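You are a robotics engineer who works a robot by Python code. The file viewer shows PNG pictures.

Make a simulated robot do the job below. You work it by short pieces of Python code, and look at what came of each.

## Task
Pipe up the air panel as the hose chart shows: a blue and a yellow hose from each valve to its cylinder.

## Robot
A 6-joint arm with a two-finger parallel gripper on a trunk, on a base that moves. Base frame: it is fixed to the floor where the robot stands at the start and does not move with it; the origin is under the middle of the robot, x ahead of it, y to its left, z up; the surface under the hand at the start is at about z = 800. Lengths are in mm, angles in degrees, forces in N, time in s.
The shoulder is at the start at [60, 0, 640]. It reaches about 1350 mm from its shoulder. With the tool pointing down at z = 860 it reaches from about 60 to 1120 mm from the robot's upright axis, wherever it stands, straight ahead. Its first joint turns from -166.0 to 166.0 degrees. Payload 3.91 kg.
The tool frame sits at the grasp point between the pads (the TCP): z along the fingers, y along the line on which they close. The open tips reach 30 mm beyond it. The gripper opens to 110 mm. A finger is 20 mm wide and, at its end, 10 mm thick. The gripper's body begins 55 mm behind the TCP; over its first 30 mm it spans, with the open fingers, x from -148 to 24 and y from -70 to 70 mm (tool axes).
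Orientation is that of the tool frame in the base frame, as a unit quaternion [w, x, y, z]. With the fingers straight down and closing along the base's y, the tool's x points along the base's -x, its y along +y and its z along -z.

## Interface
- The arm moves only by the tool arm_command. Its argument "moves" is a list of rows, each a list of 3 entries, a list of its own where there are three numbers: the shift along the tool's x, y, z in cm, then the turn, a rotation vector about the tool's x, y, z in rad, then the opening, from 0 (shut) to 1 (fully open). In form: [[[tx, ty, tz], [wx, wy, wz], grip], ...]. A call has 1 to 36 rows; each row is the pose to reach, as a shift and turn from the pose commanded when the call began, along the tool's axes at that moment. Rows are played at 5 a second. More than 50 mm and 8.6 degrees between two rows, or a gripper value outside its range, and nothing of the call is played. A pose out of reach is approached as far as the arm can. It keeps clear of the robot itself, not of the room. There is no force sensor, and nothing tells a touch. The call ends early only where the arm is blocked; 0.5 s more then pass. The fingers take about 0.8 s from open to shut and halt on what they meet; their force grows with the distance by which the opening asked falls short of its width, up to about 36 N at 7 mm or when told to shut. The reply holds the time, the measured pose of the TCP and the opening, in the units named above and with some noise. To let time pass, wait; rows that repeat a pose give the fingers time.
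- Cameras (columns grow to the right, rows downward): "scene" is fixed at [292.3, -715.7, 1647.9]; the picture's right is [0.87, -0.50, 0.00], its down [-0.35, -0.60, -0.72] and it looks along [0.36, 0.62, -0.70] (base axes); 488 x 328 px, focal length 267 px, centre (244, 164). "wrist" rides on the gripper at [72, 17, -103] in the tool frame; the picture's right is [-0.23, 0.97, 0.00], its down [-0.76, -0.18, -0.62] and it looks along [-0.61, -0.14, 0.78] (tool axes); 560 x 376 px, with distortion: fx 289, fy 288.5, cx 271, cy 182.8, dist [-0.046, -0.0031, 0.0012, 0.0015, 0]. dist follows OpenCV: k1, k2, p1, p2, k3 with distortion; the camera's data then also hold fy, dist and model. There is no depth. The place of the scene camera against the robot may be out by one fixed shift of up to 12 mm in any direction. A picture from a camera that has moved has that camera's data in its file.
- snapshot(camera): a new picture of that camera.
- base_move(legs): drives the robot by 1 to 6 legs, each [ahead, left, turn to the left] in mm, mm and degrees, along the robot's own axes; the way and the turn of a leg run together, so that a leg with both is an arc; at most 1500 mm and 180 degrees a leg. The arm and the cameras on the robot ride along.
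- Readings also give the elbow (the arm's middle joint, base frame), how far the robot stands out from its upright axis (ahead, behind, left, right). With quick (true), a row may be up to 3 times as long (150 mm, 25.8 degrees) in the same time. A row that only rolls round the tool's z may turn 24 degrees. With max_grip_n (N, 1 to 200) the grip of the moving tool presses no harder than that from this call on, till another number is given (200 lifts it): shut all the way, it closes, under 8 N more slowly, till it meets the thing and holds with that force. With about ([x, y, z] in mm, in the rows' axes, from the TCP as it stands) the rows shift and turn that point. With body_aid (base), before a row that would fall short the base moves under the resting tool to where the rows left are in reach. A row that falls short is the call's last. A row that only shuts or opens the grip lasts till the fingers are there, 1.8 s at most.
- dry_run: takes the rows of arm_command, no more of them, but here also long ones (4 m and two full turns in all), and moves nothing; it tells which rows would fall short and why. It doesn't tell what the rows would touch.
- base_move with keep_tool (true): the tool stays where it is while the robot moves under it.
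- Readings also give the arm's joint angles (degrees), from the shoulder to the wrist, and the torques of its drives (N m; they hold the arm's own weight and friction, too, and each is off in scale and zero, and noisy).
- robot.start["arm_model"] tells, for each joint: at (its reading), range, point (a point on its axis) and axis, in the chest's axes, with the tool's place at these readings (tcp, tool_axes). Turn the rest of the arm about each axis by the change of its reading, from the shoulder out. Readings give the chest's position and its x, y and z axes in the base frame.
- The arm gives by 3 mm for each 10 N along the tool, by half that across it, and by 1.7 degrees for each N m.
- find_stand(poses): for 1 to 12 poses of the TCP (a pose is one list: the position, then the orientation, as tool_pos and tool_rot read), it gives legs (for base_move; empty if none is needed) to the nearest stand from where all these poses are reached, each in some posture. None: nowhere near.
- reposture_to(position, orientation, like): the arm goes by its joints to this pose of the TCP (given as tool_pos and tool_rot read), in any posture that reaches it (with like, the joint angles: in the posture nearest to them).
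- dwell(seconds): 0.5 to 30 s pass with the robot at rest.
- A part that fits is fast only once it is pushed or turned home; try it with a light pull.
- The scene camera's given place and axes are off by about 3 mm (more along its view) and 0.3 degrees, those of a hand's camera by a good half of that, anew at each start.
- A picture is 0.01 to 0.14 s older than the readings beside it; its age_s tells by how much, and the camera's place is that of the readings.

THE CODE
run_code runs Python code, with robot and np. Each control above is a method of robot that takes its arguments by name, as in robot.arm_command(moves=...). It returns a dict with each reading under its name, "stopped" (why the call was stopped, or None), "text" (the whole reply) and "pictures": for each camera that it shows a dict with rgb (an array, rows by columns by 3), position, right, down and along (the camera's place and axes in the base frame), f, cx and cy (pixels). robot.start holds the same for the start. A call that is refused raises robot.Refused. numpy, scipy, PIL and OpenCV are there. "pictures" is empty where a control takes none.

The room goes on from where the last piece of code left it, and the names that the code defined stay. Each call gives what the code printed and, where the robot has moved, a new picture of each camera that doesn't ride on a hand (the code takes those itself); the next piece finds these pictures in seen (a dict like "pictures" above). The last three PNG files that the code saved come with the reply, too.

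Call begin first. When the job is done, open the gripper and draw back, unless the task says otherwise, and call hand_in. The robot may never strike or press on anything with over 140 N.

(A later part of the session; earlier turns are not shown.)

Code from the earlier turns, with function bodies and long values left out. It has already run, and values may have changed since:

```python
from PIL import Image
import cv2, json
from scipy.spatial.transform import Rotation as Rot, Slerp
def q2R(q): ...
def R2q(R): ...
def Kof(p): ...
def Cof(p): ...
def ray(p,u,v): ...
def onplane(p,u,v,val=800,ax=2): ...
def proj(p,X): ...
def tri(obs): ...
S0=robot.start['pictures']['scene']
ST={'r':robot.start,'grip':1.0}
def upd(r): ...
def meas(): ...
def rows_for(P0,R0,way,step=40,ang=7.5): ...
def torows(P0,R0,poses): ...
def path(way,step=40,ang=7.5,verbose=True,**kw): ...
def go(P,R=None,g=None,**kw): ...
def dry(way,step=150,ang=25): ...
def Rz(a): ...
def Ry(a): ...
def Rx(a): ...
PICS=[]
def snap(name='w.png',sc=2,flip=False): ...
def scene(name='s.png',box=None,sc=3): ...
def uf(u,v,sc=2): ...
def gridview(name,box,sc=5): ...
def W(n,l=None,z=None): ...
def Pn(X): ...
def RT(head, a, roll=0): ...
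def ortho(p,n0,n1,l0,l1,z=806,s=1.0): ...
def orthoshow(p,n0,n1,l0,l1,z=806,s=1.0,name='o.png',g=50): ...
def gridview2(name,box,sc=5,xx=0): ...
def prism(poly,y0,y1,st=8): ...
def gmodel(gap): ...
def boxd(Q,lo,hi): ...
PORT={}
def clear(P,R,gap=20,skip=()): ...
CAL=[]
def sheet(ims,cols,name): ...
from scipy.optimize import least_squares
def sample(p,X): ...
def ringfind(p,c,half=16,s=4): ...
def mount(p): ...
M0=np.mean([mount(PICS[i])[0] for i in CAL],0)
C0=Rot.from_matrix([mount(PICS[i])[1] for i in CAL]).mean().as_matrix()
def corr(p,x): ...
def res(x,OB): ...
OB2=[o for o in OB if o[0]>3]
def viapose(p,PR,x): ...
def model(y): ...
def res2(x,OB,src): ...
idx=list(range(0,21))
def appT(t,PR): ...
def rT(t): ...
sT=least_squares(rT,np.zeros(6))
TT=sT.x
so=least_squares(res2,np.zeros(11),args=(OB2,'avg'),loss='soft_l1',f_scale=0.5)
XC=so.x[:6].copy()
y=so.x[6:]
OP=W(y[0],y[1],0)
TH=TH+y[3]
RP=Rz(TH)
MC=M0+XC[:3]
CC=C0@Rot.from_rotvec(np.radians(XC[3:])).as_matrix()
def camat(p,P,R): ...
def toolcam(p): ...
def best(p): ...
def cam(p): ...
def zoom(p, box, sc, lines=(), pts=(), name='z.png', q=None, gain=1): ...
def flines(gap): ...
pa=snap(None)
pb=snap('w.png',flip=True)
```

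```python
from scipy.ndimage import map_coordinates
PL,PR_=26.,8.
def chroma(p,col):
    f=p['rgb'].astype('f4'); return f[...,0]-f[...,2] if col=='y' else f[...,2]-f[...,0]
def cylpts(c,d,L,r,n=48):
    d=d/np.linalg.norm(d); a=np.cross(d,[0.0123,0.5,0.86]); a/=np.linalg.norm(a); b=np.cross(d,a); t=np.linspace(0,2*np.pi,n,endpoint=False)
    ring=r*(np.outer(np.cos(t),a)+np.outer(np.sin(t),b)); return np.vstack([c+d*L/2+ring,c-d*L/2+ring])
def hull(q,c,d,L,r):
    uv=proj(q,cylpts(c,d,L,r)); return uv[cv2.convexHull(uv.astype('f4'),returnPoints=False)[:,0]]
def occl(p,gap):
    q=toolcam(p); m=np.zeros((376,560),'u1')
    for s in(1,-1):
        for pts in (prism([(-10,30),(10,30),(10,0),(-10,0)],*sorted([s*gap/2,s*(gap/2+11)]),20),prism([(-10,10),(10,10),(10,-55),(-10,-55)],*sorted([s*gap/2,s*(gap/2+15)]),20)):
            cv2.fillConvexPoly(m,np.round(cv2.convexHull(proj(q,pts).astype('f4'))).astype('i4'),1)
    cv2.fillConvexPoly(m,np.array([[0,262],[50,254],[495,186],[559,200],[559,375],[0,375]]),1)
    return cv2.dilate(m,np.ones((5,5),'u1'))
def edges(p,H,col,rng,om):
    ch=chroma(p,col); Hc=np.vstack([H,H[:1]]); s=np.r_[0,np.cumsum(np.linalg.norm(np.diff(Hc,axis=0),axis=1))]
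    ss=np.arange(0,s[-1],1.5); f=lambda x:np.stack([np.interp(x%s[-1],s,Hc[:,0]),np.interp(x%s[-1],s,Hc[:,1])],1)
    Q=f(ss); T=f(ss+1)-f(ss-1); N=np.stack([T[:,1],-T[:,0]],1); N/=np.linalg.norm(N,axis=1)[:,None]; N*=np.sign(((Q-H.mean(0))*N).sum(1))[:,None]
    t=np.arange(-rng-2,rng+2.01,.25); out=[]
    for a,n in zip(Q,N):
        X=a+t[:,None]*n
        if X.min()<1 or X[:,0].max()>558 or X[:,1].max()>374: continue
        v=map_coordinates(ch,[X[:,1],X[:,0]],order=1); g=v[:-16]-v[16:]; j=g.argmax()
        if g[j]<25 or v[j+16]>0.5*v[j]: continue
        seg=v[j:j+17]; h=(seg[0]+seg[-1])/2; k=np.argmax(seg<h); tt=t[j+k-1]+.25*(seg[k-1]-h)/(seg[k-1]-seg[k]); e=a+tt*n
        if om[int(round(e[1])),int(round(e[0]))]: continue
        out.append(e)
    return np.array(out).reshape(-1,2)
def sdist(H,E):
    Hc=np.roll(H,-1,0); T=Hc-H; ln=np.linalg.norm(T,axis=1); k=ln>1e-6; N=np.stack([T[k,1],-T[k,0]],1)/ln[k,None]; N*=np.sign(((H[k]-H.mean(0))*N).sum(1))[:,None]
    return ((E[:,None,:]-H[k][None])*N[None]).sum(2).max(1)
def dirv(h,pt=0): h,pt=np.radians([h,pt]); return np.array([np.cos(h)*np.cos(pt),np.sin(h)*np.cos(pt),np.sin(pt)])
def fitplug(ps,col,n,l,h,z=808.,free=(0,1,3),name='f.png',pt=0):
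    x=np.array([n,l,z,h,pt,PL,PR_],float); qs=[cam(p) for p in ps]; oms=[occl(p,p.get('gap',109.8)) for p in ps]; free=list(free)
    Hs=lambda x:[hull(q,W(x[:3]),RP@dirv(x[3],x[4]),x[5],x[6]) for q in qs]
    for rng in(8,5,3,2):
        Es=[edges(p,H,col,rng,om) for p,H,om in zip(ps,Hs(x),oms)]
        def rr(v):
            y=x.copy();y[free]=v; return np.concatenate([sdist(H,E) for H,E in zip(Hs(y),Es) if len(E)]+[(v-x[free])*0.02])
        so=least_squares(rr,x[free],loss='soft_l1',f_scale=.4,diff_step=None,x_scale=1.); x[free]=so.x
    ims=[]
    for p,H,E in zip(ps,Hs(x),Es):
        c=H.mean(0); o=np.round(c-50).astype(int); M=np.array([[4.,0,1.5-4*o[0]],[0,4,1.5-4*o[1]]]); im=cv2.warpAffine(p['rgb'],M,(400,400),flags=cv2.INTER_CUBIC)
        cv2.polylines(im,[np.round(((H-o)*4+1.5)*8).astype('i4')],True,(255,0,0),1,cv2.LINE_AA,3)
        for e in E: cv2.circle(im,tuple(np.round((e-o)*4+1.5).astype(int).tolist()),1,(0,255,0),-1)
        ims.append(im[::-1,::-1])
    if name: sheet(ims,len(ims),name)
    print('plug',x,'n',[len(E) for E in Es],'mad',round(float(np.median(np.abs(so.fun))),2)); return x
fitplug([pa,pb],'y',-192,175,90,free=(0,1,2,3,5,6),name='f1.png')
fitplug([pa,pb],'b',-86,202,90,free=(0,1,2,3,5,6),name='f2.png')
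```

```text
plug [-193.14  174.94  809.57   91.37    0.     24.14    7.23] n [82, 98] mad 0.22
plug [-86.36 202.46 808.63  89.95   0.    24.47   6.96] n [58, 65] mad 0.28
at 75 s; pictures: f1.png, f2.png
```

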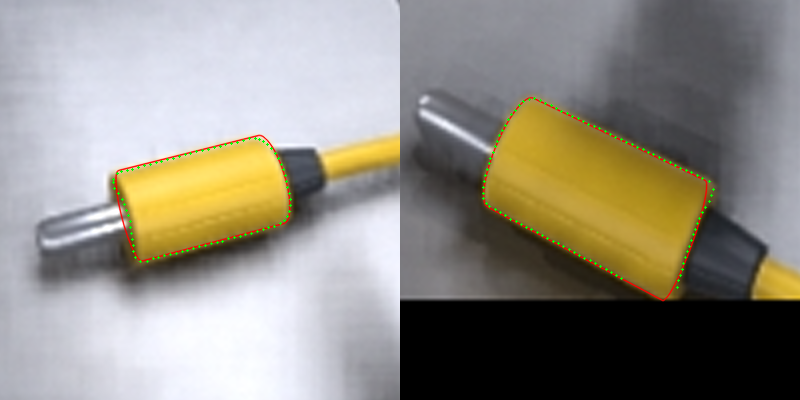

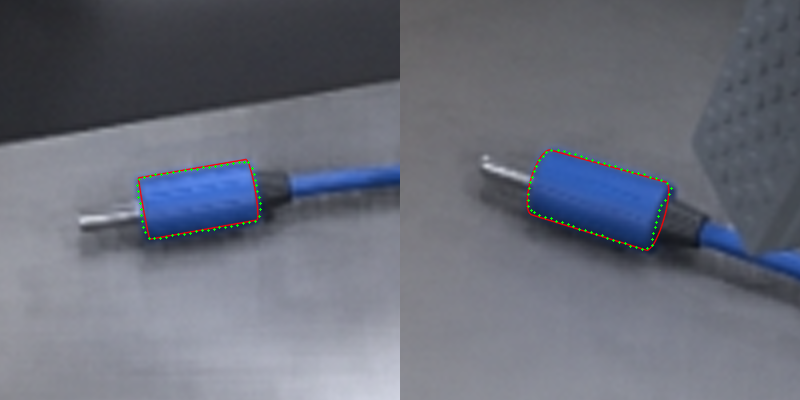

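```python
PL,PR_=25.,7.3
def tcp_for(c,head,a,dg=None,hz=6.8,roll=0,pitch=0):
    # c: plug centre (panel frame). returns TCP pose such that the fingertip's low corner is hz under the plug axis
    s,co=np.sin(np.radians(a)),np.cos(np.radians(a))
    if dg is None: dg=10*s+30*co-9.3
    dz=30*s+10*co-hz
    dt=np.array([-s,0,co]); dn_=np.array([co,0,s]); ct=dg*dt+dz*dn_
    R=RT(head,a+pitch,roll); return W(c)-R@ct,R,ct,dt
def snap(name='w.png',sc=2,flip=True):
    p=robot.snapshot(camera='wrist')['pictures']['wrist']; p['tool']=meas(); p['cmd']=ST['cmd']; p['gap']=ST['r']['finger_gap']; PICS.append(p)
    if name:
        im=Image.fromarray(p['rgb']).resize((560*sc,376*sc),Image.LANCZOS)
        if flip: im=im.rotate(180)
        im.save(name)
    return p
P,R,ct,dt=tcp_for([-86.3,202.5,808],90,35); print(ct,dt,Pn(P),clear(P,R,30))
dry([(P+[0,0,80],R),(P,R)])
go(P+[0,0,90],R,0.45); p1=snap(None)
go(P+[0,0,35],R); p2=snap()
x=fitplug([pa,pb,p1,p2],'b',-86,202,90,free=(0,1,2,3))
```

```text
[ 3.18  0.   27.88] [-0.57  0.    0.82] [-86.3  181.49 826.6 ] [(1.2, 'tips', 'table'), (12.8, 'cam', 'table'), (18.4, 'fing', 'table'), (22.2, 'wrist', 'valves'), (24.3, 'body', 'valves')]
every row is in reach
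t 77.6 pos [935.2 298.5 917.7] err [-0.74  0.41  1.1 ] rerr [ 0.02 -0.13  0.06] gap 49.9 J [-9.1, 26.7, 0.0, 79.5, 58.7, 63.4, -92.3]
t 78.6 pos [934.7 297.9 862.2] err [-1.24 -0.19  0.6 ] rerr [ 0.02 -0.13  0.06] gap 49.9 J [-9.0, 28.0, 0.0, 83.4, 61.1, 60.8, -97.4]
plug [-85.97 202.58 808.23  88.35   0.    25.     7.3 ] n [59, 67, 0, 65] mad 0.36
at 79 s; pictures: scene, w.png, f.png
```

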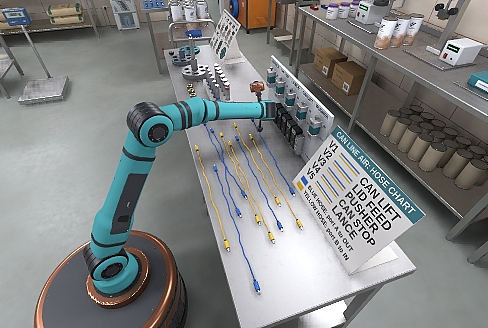

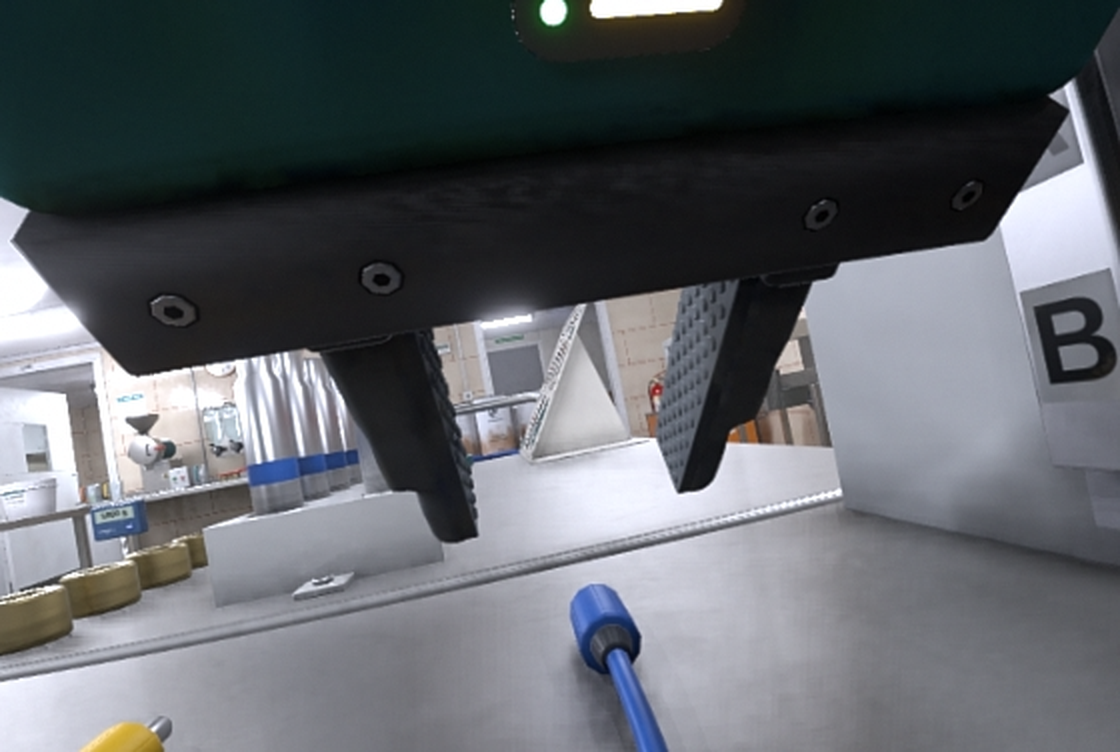

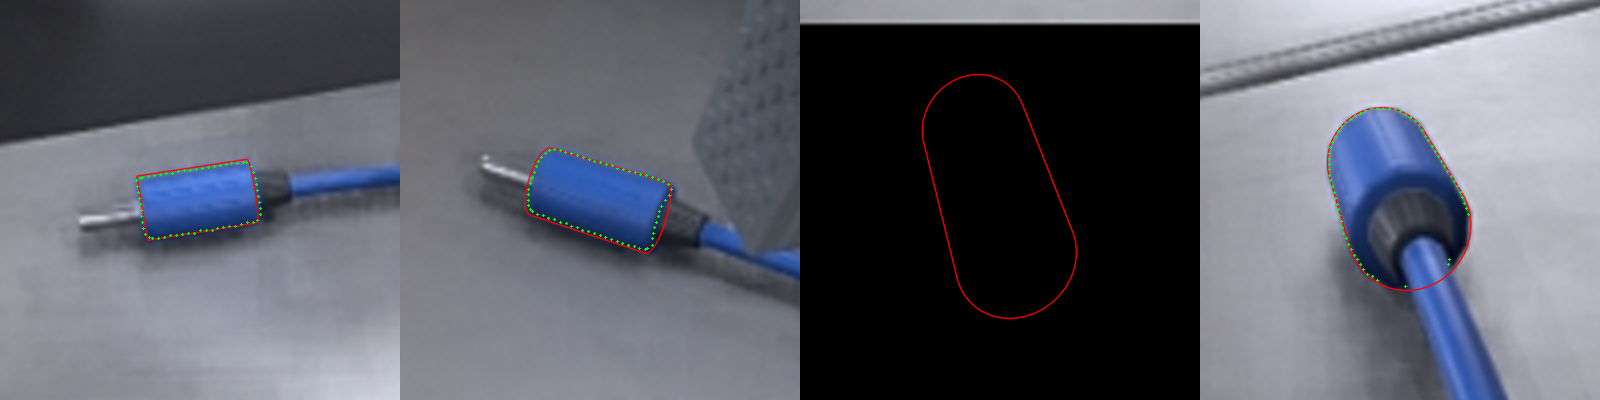

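```python
P,R,ct,dt=tcp_for([-86.0,202.5,808],90,35)
go(P+[0,0,10],R,0.28); p3=snap(None)
go(P,R,step=5); p4=snap(None)
x=fitplug([pa,pb,p2,p3,p4],'b',-86,202,90,free=(0,1,2,3))
go(P,R,0.0); upd(robot.dwell(seconds=.5)); print(ST['r']['finger_gap'],meas()[0]-P); p5=snap()
def showgrip(p,ct,dt,name='z.png',gain=1.5):
    q=toolcam(p); pts=cylpts(ct,dt,26,7.75); cl=lambda a:np.vstack([a,a[:1]])
    return zoom(p,(230,190,350,310),7,[cl(pts[:48]),cl(pts[48:])],name=name,gain=gain)
showgrip(p5,ct,dt);
```

```text
t 79.5 pos [935.7 297.  837. ] err [-0.53 -1.03  0.4 ] rerr [-0.04 -0.05  0.09] gap 30.8 J [-9.0, 28.8, 0.0, 84.8, 62.1, 59.8, -99.5]
t 80.4 pos [936.2 296.9 827. ] err [-0.03 -1.13  0.4 ] rerr [0.04 0.01 0.05] gap 30.8 J [-9.0, 29.2, 0.0, 85.4, 62.6, 59.4, -100.4]
plug [-85.95 202.73 807.95  88.08   0.    25.     7.3 ] n [59, 67, 66, 49, 17] mad 0.34
t 81.2 pos [936.3 296.7 826.9] err [ 0.07 -1.33  0.3 ] rerr [-0.04 -0.05  0.09] gap 13.2 J [-9.0, 29.2, 0.0, 85.4, 62.6, 59.4, -100.4]
13.2 [-0.03 -1.23  0.3 ]
at 82 s; pictures: scene, f.png, w.png, z.png
```

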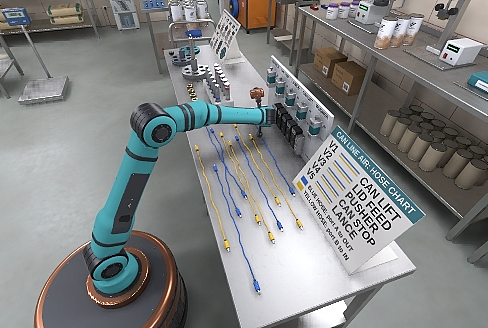

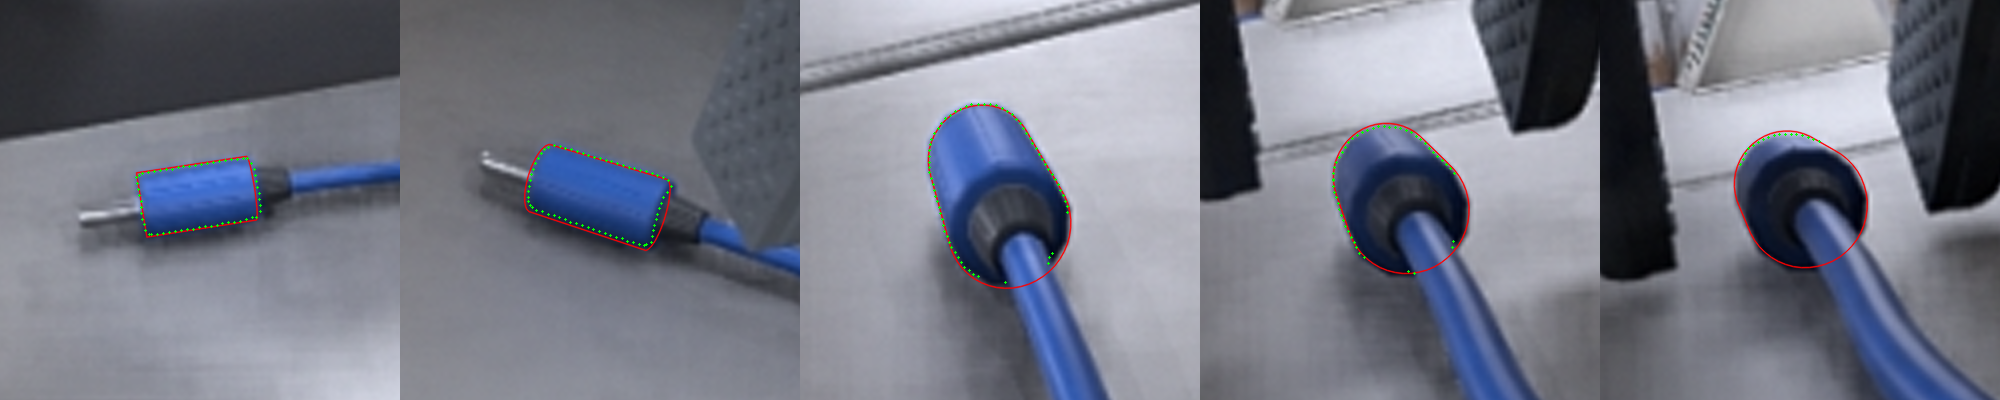

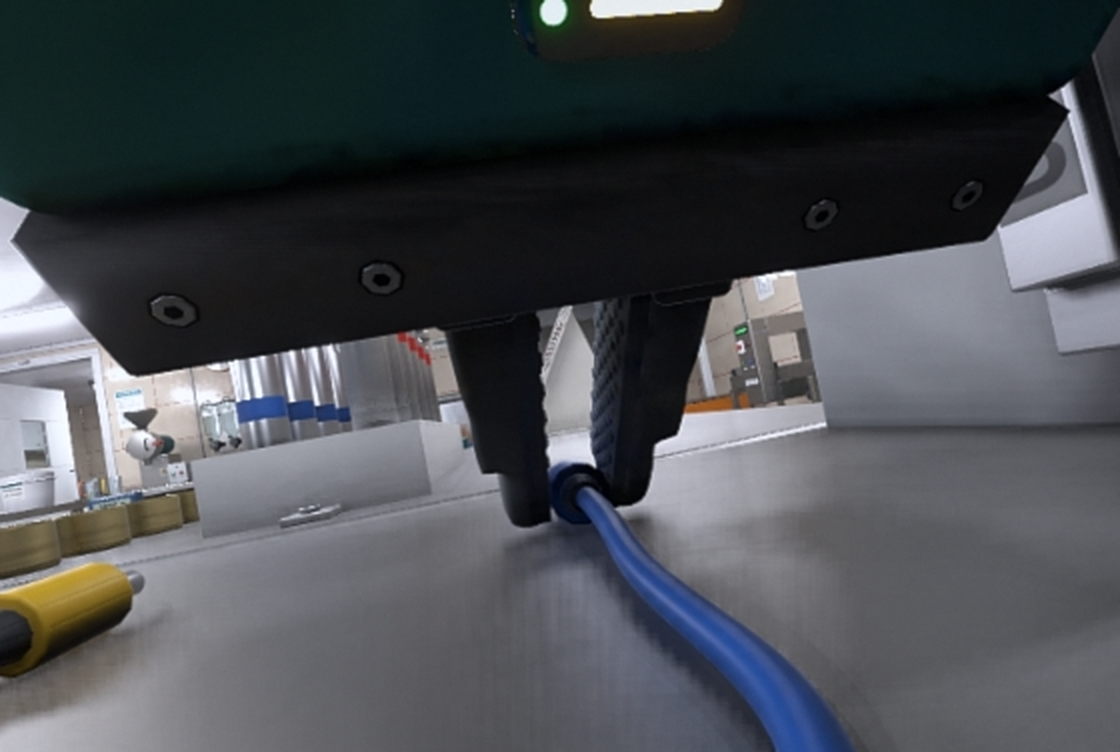

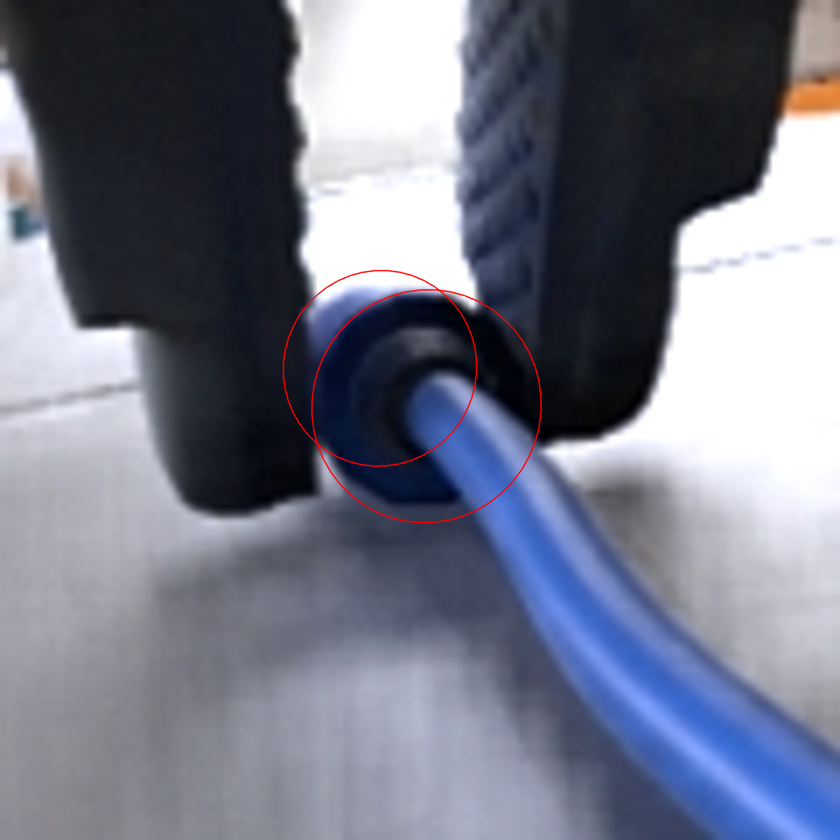

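```python
go(P+[0,0,30],R,step=15); p6=snap(None); showgrip(p6,ct,dt,name='z.png',gain=2.5)
go(W(-190,170,1020),R,step=25); p7=snap(); scene('s.png',(170,70,370,300),5);
```

```text
t 82.5 pos [935.6 297.5 855.6] err [-0.63 -0.53 -1.  ] rerr [0.19 0.08 0.15] gap 13.2 J [-9.0, 28.2, 0.0, 83.7, 61.1, 60.6, -97.7]
t 85.1 pos [ 832.3  307.4 1021.2] err [ 0.17 -1.21  1.2 ] rerr [0.01 0.13 0.14] gap 13.2 J [-11.0, 15.2, 0.0, 85.6, 56.3, 64.8, -85.8]
at 85 s; pictures: scene, z.png, w.png, s.png
```

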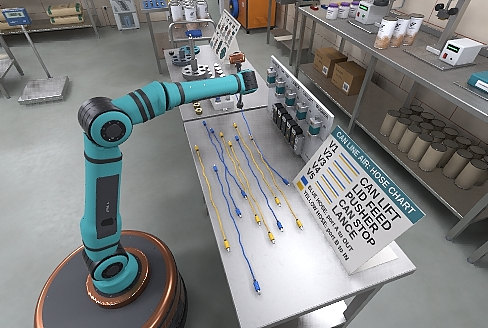

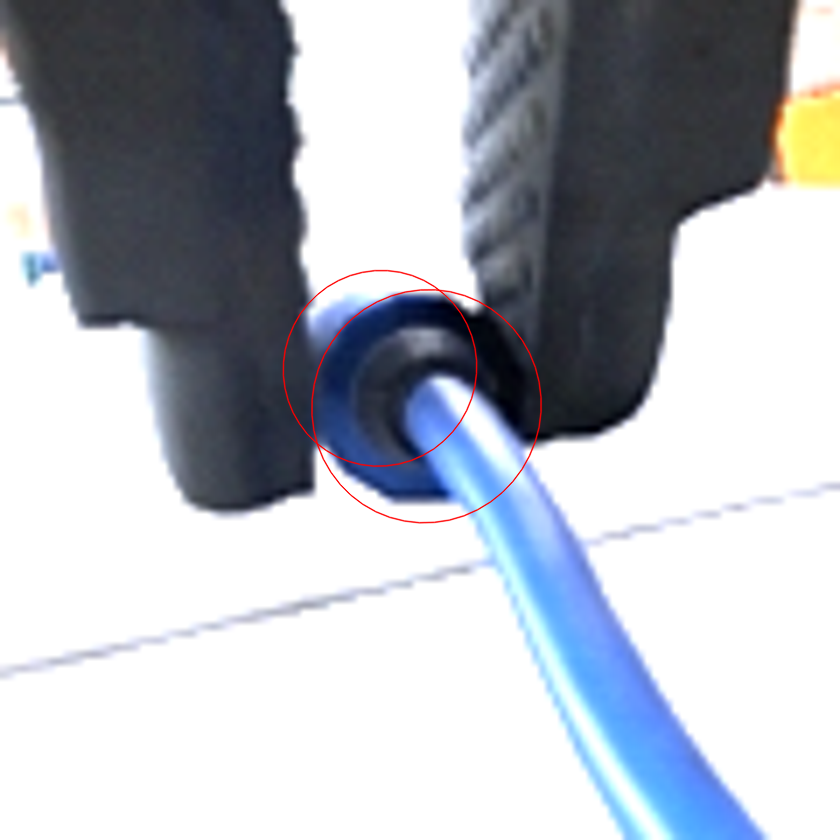

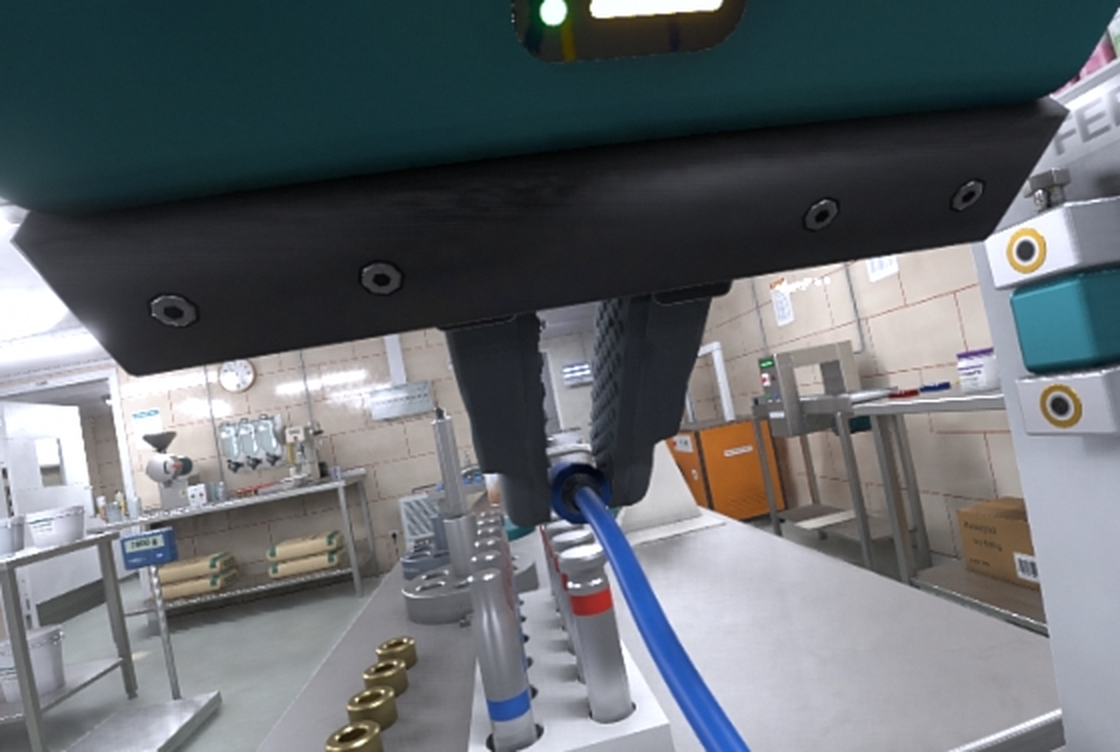

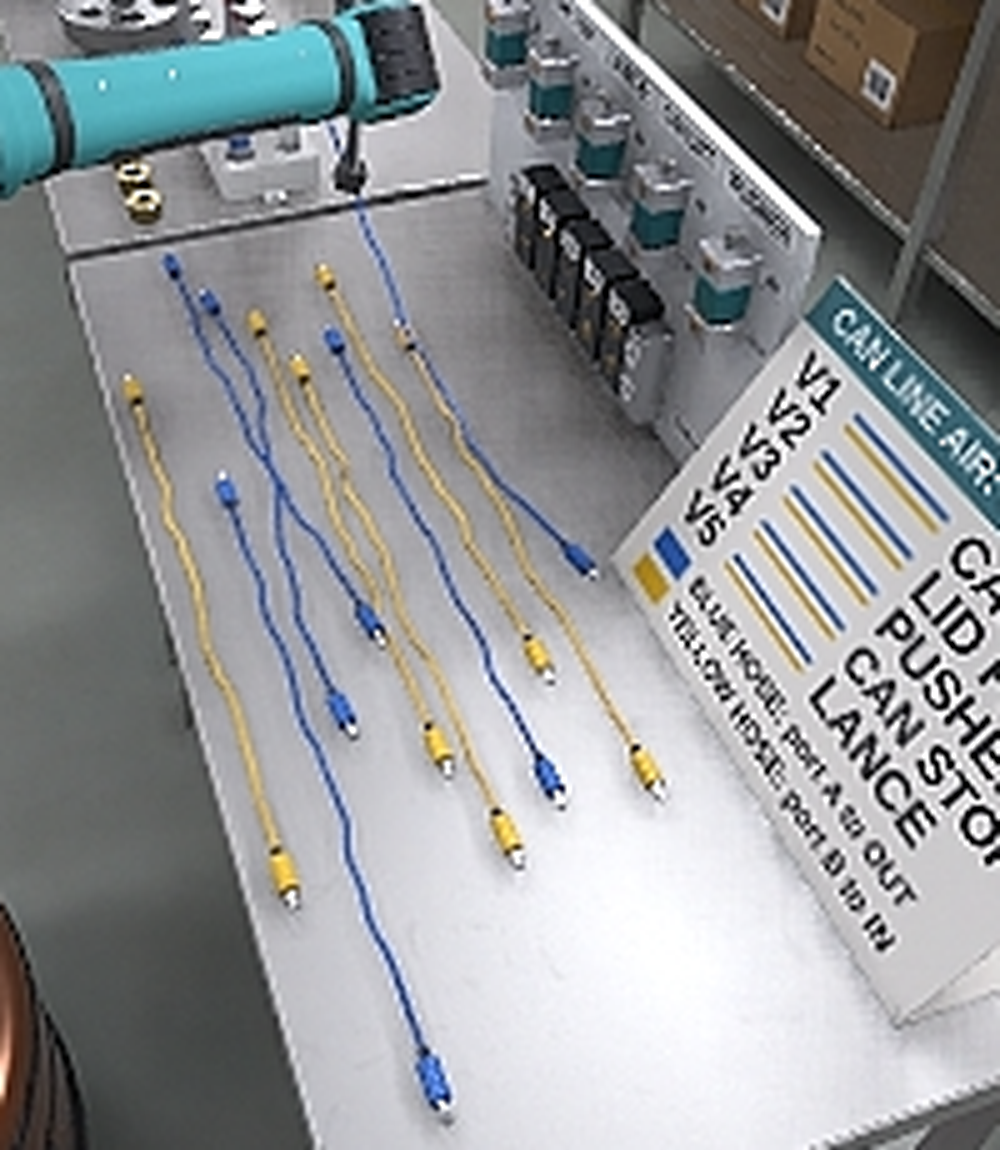

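```python
R1=RT(90,35)
dry([(W(-200,20,1250),R1),(W(-230,-60,1350),R1),(W(-399,-250,1350),R1)])
path([(W(-180,20,1240),R1),(W(-200,-80,1360),R1)],step=22)
upd(robot.dwell(seconds=2)); scene('s.png',(170,20,370,300),4);
```

```text
every row is in reach
t 90.0 pos [ 771.2   62.9 1360.2] err [ 1.28 -3.37  0.2 ] rerr [ 0.04 -0.04  0.23] gap 13.2 J [8.5, 16.0, 0.0, 47.6, 56.8, 102.0, -66.1]
at 92 s; pictures: scene, s.png
```

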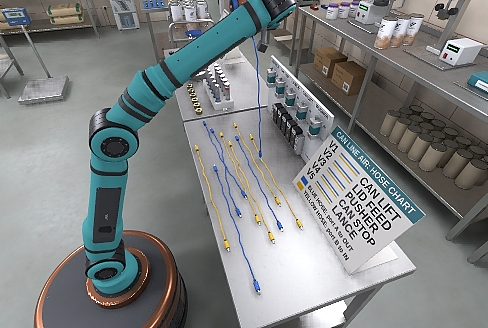

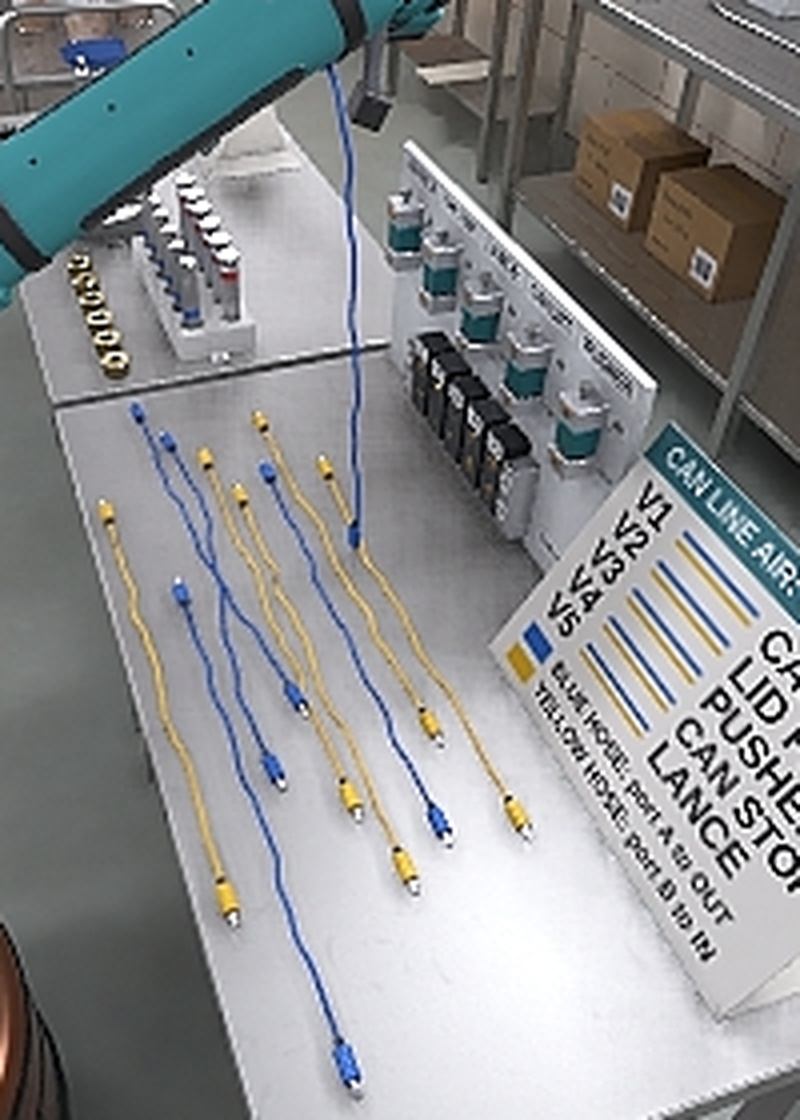

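```python
def onN(p,u,v,n):
    o,d=ray(p,u,v); o=Pn(o); d=d@RP; return o+d*(n-o[0])/d[0]
print(onN(S0,258.4,153.8,-200))
dry([(W(-399,-330,1370),R1),(W(-399,-280,1290),R1),(W(-399,-100,1130),R1),(W(-399,170,840),R1)])
go(W(-399,-330,1370),R1,step=15)
upd(robot.dwell(seconds=4)); scene('s.png',(130,20,370,320),4);
```

```text
[-200.   -198.84  925.94]
would fall short: row 3, 4 (row 3: joint 5 at its end (1 is at the shoulder); short by 68.0 mm and 0.0 degrees; another posture of the arm reaches the last pose; with body_aid the robot looks for a place from which the rows are in reach)
t 99.2 pos [ 572.7  -93.4 1365. ] err [49.79 43.03 -5.  ] rerr [ 0.57 -0.2   0.05] gap 13.1 J [28.5, 0.3, 0.0, 67.1, 60.6, 115.0, -79.6]
at 103 s; pictures: scene, s.png
```

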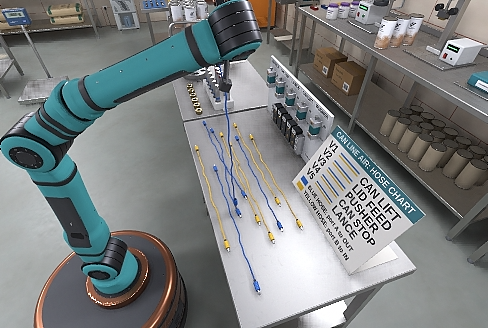

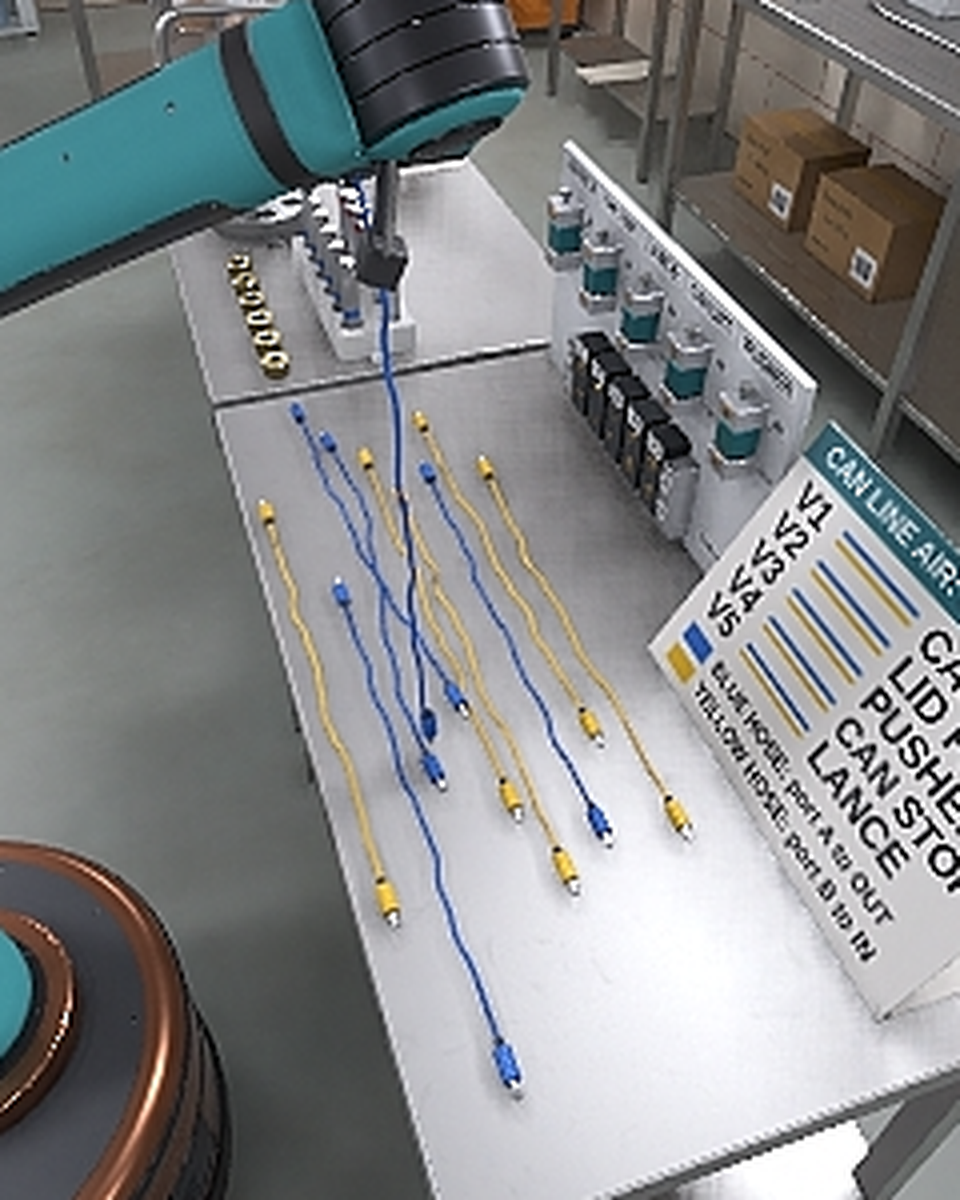

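```python
def path(way,step=40,ang=7.5,verbose=True,check=True,**kw):
    P0,R0=ST['cmd']
    way=[(w[0],w[1],w[2] if len(w)>2 and w[2] is not None else ST['grip']) for w in way]
    poses=rows_for(P0,R0,way,step,ang)
    if check:
        k=max(1,int(np.ceil(len(poses)/35))); sub=poses[k-1::k]+([poses[-1]] if len(poses)%k else [])
        d=robot.dry_run(moves=torows(P0,R0,sub))
        if 'every row is in reach' not in d['text']: raise RuntimeError(d['text'])
    while poses:
        ch=poses[:36];poses=poses[36:]
        P0,R0=ST['cmd']
        r=upd(robot.arm_command(moves=torows(P0,R0,ch),**kw))
        ST['cmd']=(ch[-1][0],ch[-1][1]);ST['grip']=ch[-1][2]
        if r['stopped'] or np.linalg.norm(meas()[0]-ST['cmd'][0])>15:
            ST['cmd']=meas(); raise RuntimeError('STOPPED '+str(r['stopped'])+r['text'])
    P,R=meas()
    if verbose: print('t',r['t'],'pos',Pn(P),'err',(P-ST['cmd'][0])@RP,'rerr',np.degrees(Rot.from_matrix(ST['cmd'][1].T@R).as_rotvec()),'gap',r['finger_gap'],'J',r['joint angles'])
    return r
ST['cmd']=meas(); print(Pn(meas()[0]))
go(ST['cmd'][0]+[0,0,-30],step=15)
go(ST['cmd'][0]+[0,0,-30],step=15)
```

```text
[-359.44 -277.5  1365.1 ]
t 106.4 pos [-358.48 -277.2  1336.3 ] err [0.96 0.31 1.2 ] rerr [0. 0. 0.] gap 13.1 J [28.5, -1.1, 0.0, 72.1, 59.2, 113.1, -82.9]
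t 107.4 pos [-358.56 -277.31 1306.9 ] err [0.88 0.19 1.8 ] rerr [ 0.08  0.06 -0.04] gap 13.1 J [28.5, -2.3, 0.0, 76.8, 58.1, 111.3, -86.1]
at 107 s; pictures: scene
```

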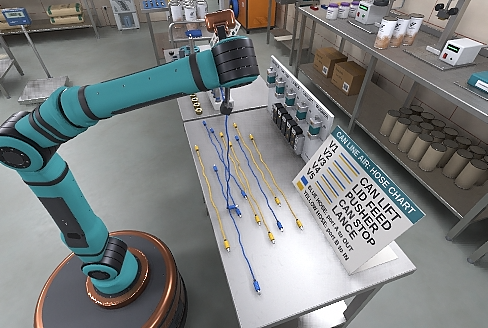

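```python
go(W(-399,-285,1285),RT(90,38),step=8); upd(robot.dwell(seconds=3))
path([(W(-399,-260,1250),RT(90,38)),(W(-399,-200,1205),R1),(W(-399,-100,1125),R1),(W(-399,0,1025),R1),(W(-399,90,920),R1),(W(-399,165,850),R1)],step=18)
ps=scene('s.png',(130,20,370,320),4); orthoshow(ps,-520,60,-720,380,s=1.2,name='o0.png');
```

```text
t 110.2 pos [-397.98 -284.75 1286.2 ] err [1.02 0.25 1.2 ] rerr [0.2  0.1  0.08] gap 13.2 J [29.7, -6.1, 0.0, 81.7, 54.2, 112.4, -89.2]
t 122.5 pos [-396.39  166.01  851.8 ] err [2.61 1.01 1.8 ] rerr [ 0.08  0.11 -0.07] gap 13.1 J [-19.0, 2.9, 0.0, 119.9, 70.1, 48.0, -105.3]
at 123 s; pictures: scene, s.png, o0.png
```

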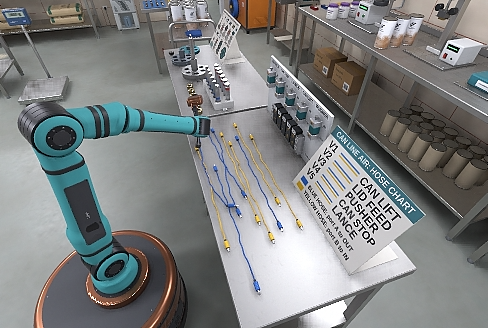

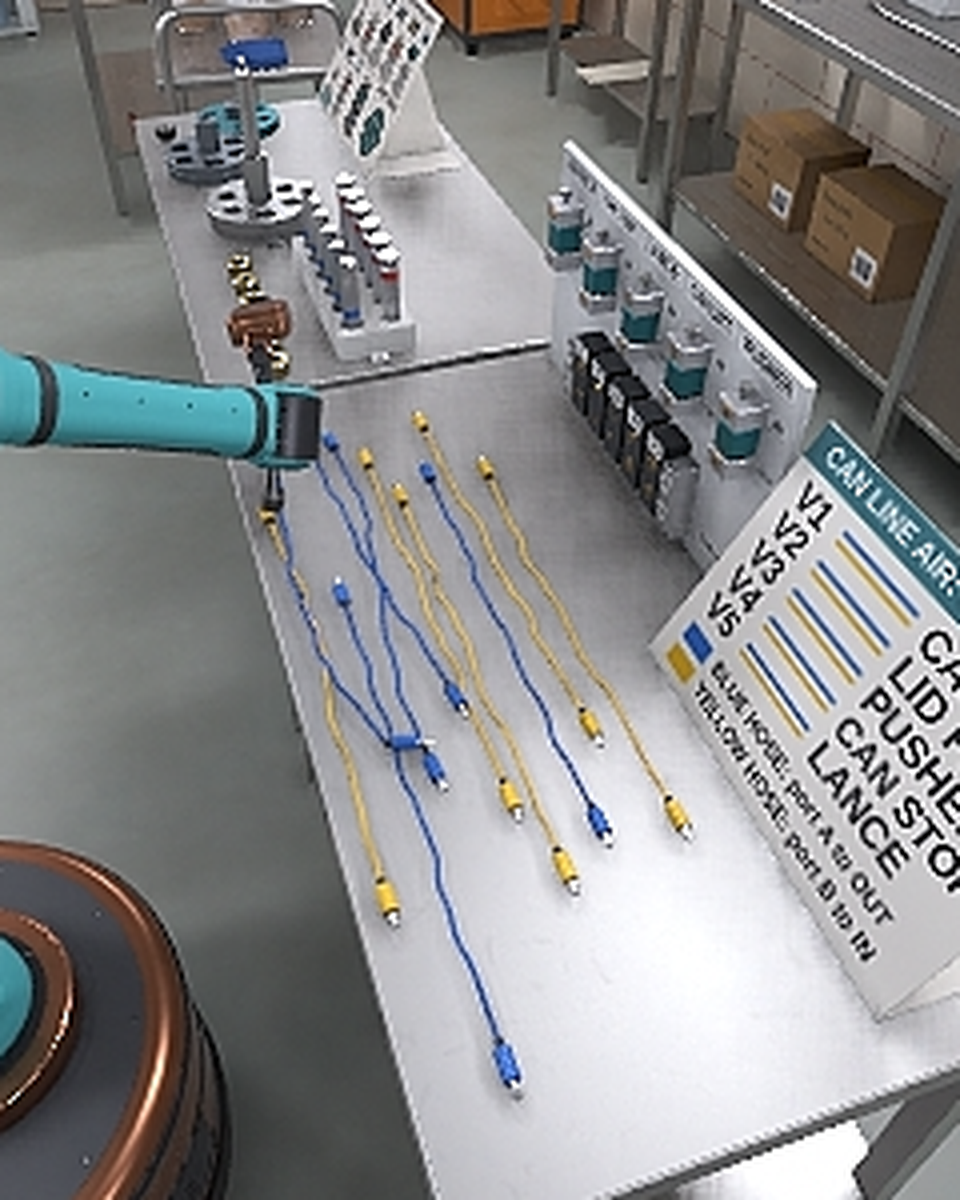

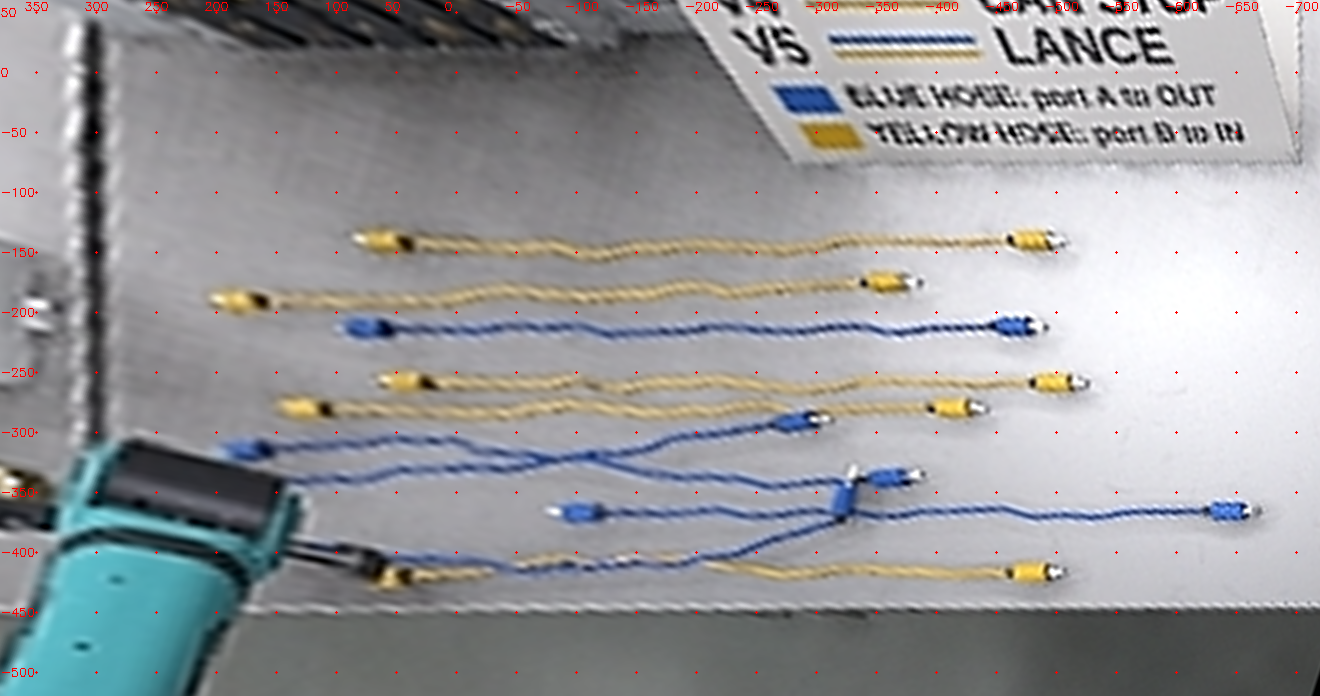

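```python
ST['cmd']=(ST['cmd'][0]+RP@[1.5,0.5,1.4],ST['cmd'][1])
P,R,_,_=tcp_for([-392,248,808],90,35)
go(P+[0,0,15],R,step=12); go(P+[0,0,1],R,step=5); go(P+[0,0,1],R,0.3); p=snap(None)
go(P+[0,0,120],R,step=30)
def survey(spots,z=1100):
    out=[]
    for n,l in spots:
        go(W(n,l,z),RT(0,90),1.0,verbose=False); out.append(snap(None))
    return out
def mosaic(ps,n0=-480,n1=20,l0=-720,l1=340,s=1.4,name='m.png',z=806):
    acc=None
    for p in ps:
        q=cam(p); im=ortho(q,n0,n1,l0,l1,z,s).astype('f4')
        m=1-cv2.dilate(occl(p,p['gap']),np.ones((7,7),'u1')); m[:2]=0;m[-2:]=0;m[:,:2]=0;m[:,-2:]=0
        yy,xx=np.mgrid[:376,:560]; w=m*np.clip(250-np.hypot(xx-250,(yy-30)*1.2)*0.7,1,255)
        q2=dict(q); q2['rgb']=np.repeat(w[...,None],3,2).astype('u1'); wt=ortho(q2,n0,n1,l0,l1,z,s)[...,0].astype('f4')
        if acc is None: acc=im;bw=wt
        else: k=wt>bw; acc[k]=im[k]; bw[k]=wt[k]
    im=np.ascontiguousarray(acc.astype('u1')); g=50
    for n in range(int(np.ceil(n0/g))*g,int(n1)+1,g):
        y=int((n1-n)*s); cv2.putText(im,str(n),(0,y+4),0,0.4,(255,0,0),1)
        for l in range(int(np.ceil(l0/g))*g,int(l1)+1,g): cv2.circle(im,(int((l1-l)*s),y),1,(255,0,0),-1)
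    for l in range(int(np.ceil(l0/g))*g,int(l1)+1,g): cv2.putText(im,str(l),(int((l1-l)*s)-12,10),0,0.4,(255,0,0),1)
    Image.fromarray(im).save(name)
SV=survey([(-410,130),(-410,-120),(-410,-400)]); mosaic(SV)
```

```text
t 124.3 pos [-391.54  226.37  841.7 ] err [ 0.46 -0.62  0.1 ] rerr [ 0.08  0.11 -0.07] gap 13.1 J [-23.8, 6.8, 0.0, 116.3, 71.7, 44.2, -104.0]
t 125.3 pos [-391.88  225.58  827.9 ] err [ 0.12 -1.41  0.3 ] rerr [ 0.08  0.11 -0.07] gap 13.1 J [-23.8, 7.4, 0.0, 117.2, 73.2, 43.7, -106.0]
t 125.9 pos [-390.73  226.85  828.6 ] err [ 1.27 -0.14  1.  ] rerr [ 0.01  0.19 -0.04] gap 33.5 J [-23.8, 7.5, 0.0, 117.1, 73.1, 43.8, -105.8]
t 127.2 pos [-392.37  226.91  947.  ] err [-0.37 -0.08  0.4 ] rerr [ 0.02  0.41 -0.06] gap 33.5 J [-23.8, 2.7, 0.0, 109.2, 61.6, 48.7, -89.5]
at 135 s; pictures: scene, m.png
```

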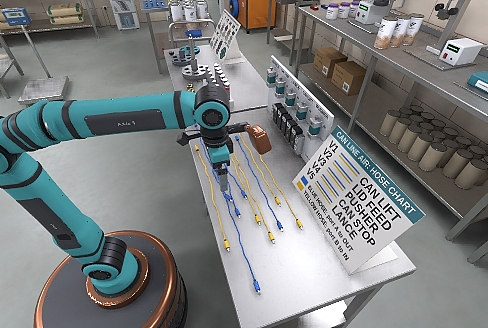

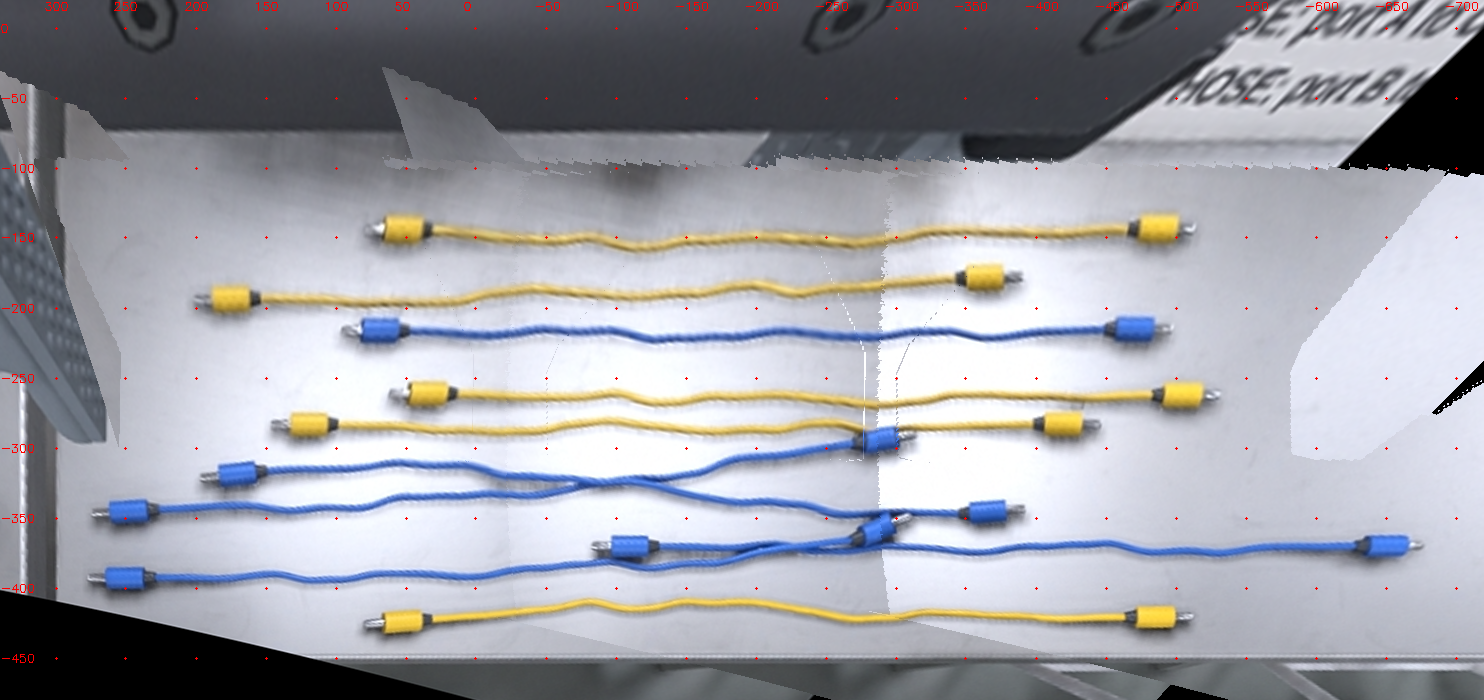

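```python
PL,PR_=25.5,7.2; ZP=807.5
HELD={}
def look_plug(col,n,l,h,a=35,z=None,extra=(),hov=75):
    z=z or ZP
    P,R,ct,dt=tcp_for([n,l,z],h,65); go(P+[0,0,hov]-RP@dirv(h)*10,R,0.6,verbose=False); p1=snap(None)
    x=fitplug([p1],col,n,l,h,z=z,name=None)
    P,R,ct,dt=tcp_for(x[:3],x[3],a); print(clear(P,R,26))
    go(P+[0,0,28],R,0.4,verbose=False); p2=snap('w.png')
    x=fitplug([p1,p2]+list(extra),col,x[0],x[1],x[3],z=z,free=(0,1,2,3)); HELD.update(col=col,x=x,a=a,views=[p1,p2]); return x
def grab(op=0.25,z=None,hz=6.3,pitch=0):
    x=HELD['x'].copy(); a=HELD['a']
    x[2]=z or ZP
    P,R,ct,dt=tcp_for(x[:3],x[3],a,hz=hz,pitch=pitch)
    go(P+[0,0,22],R,op,verbose=False); go(P,R,step=7); p0=snap(None)
    go(P,R,0.0); p=snap(None)
    go(P+[0,0,25],R,step=13,verbose=False); p2=snap(None)
    HELD.update(ct=ct,dt=dt,p0=p0,p1=p,p2=p2)
    sheet([showgrip(k,ct,dt,None) for k in(p0,p,p2)],3,'z.png')
def showgrip(p,ct,dt,name='z.png',gain=1.5,sc=5):
    pts=cylpts(ct,dt,PL,PR_); cl=lambda a:np.vstack([a,a[:1]]); c=np.array([559,375])-proj(toolcam(p),ct)[0]; c=np.round(c).astype(int)
    return zoom(p,(c[0]-50,c[1]-50,c[0]+50,c[1]+50),sc,[cl(pts[:48]),cl(pts[48:])],name=name,gain=gain)
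go(W(-200,0,1000),RT(70,65))
x=look_plug('y',-144,51,90)
```

```text
t 137.9 pos [-198.52   -0.69  999.4 ] err [ 1.48 -0.69 -0.6 ] rerr [ 0.05 -0.17 -0.08] gap 110.2 J [-5.9, 8.4, 0.0, 89.7, 21.3, 67.1, -57.9]
plug [-143.45   52.68  807.5    88.86    0.     25.5     7.2 ] n [66] mad 0.12
[(0.7, 'tips', 'table'), (12.3, 'cam', 'table'), (17.9, 'fing', 'table'), (38.0, 'body', 'table'), (59.3, 'wrist', 'table')]
plug [-143.61   52.92  807.4    88.56    0.     25.5     7.2 ] n [66, 75] mad 0.16
at 141 s; pictures: scene, w.png, f.png
```

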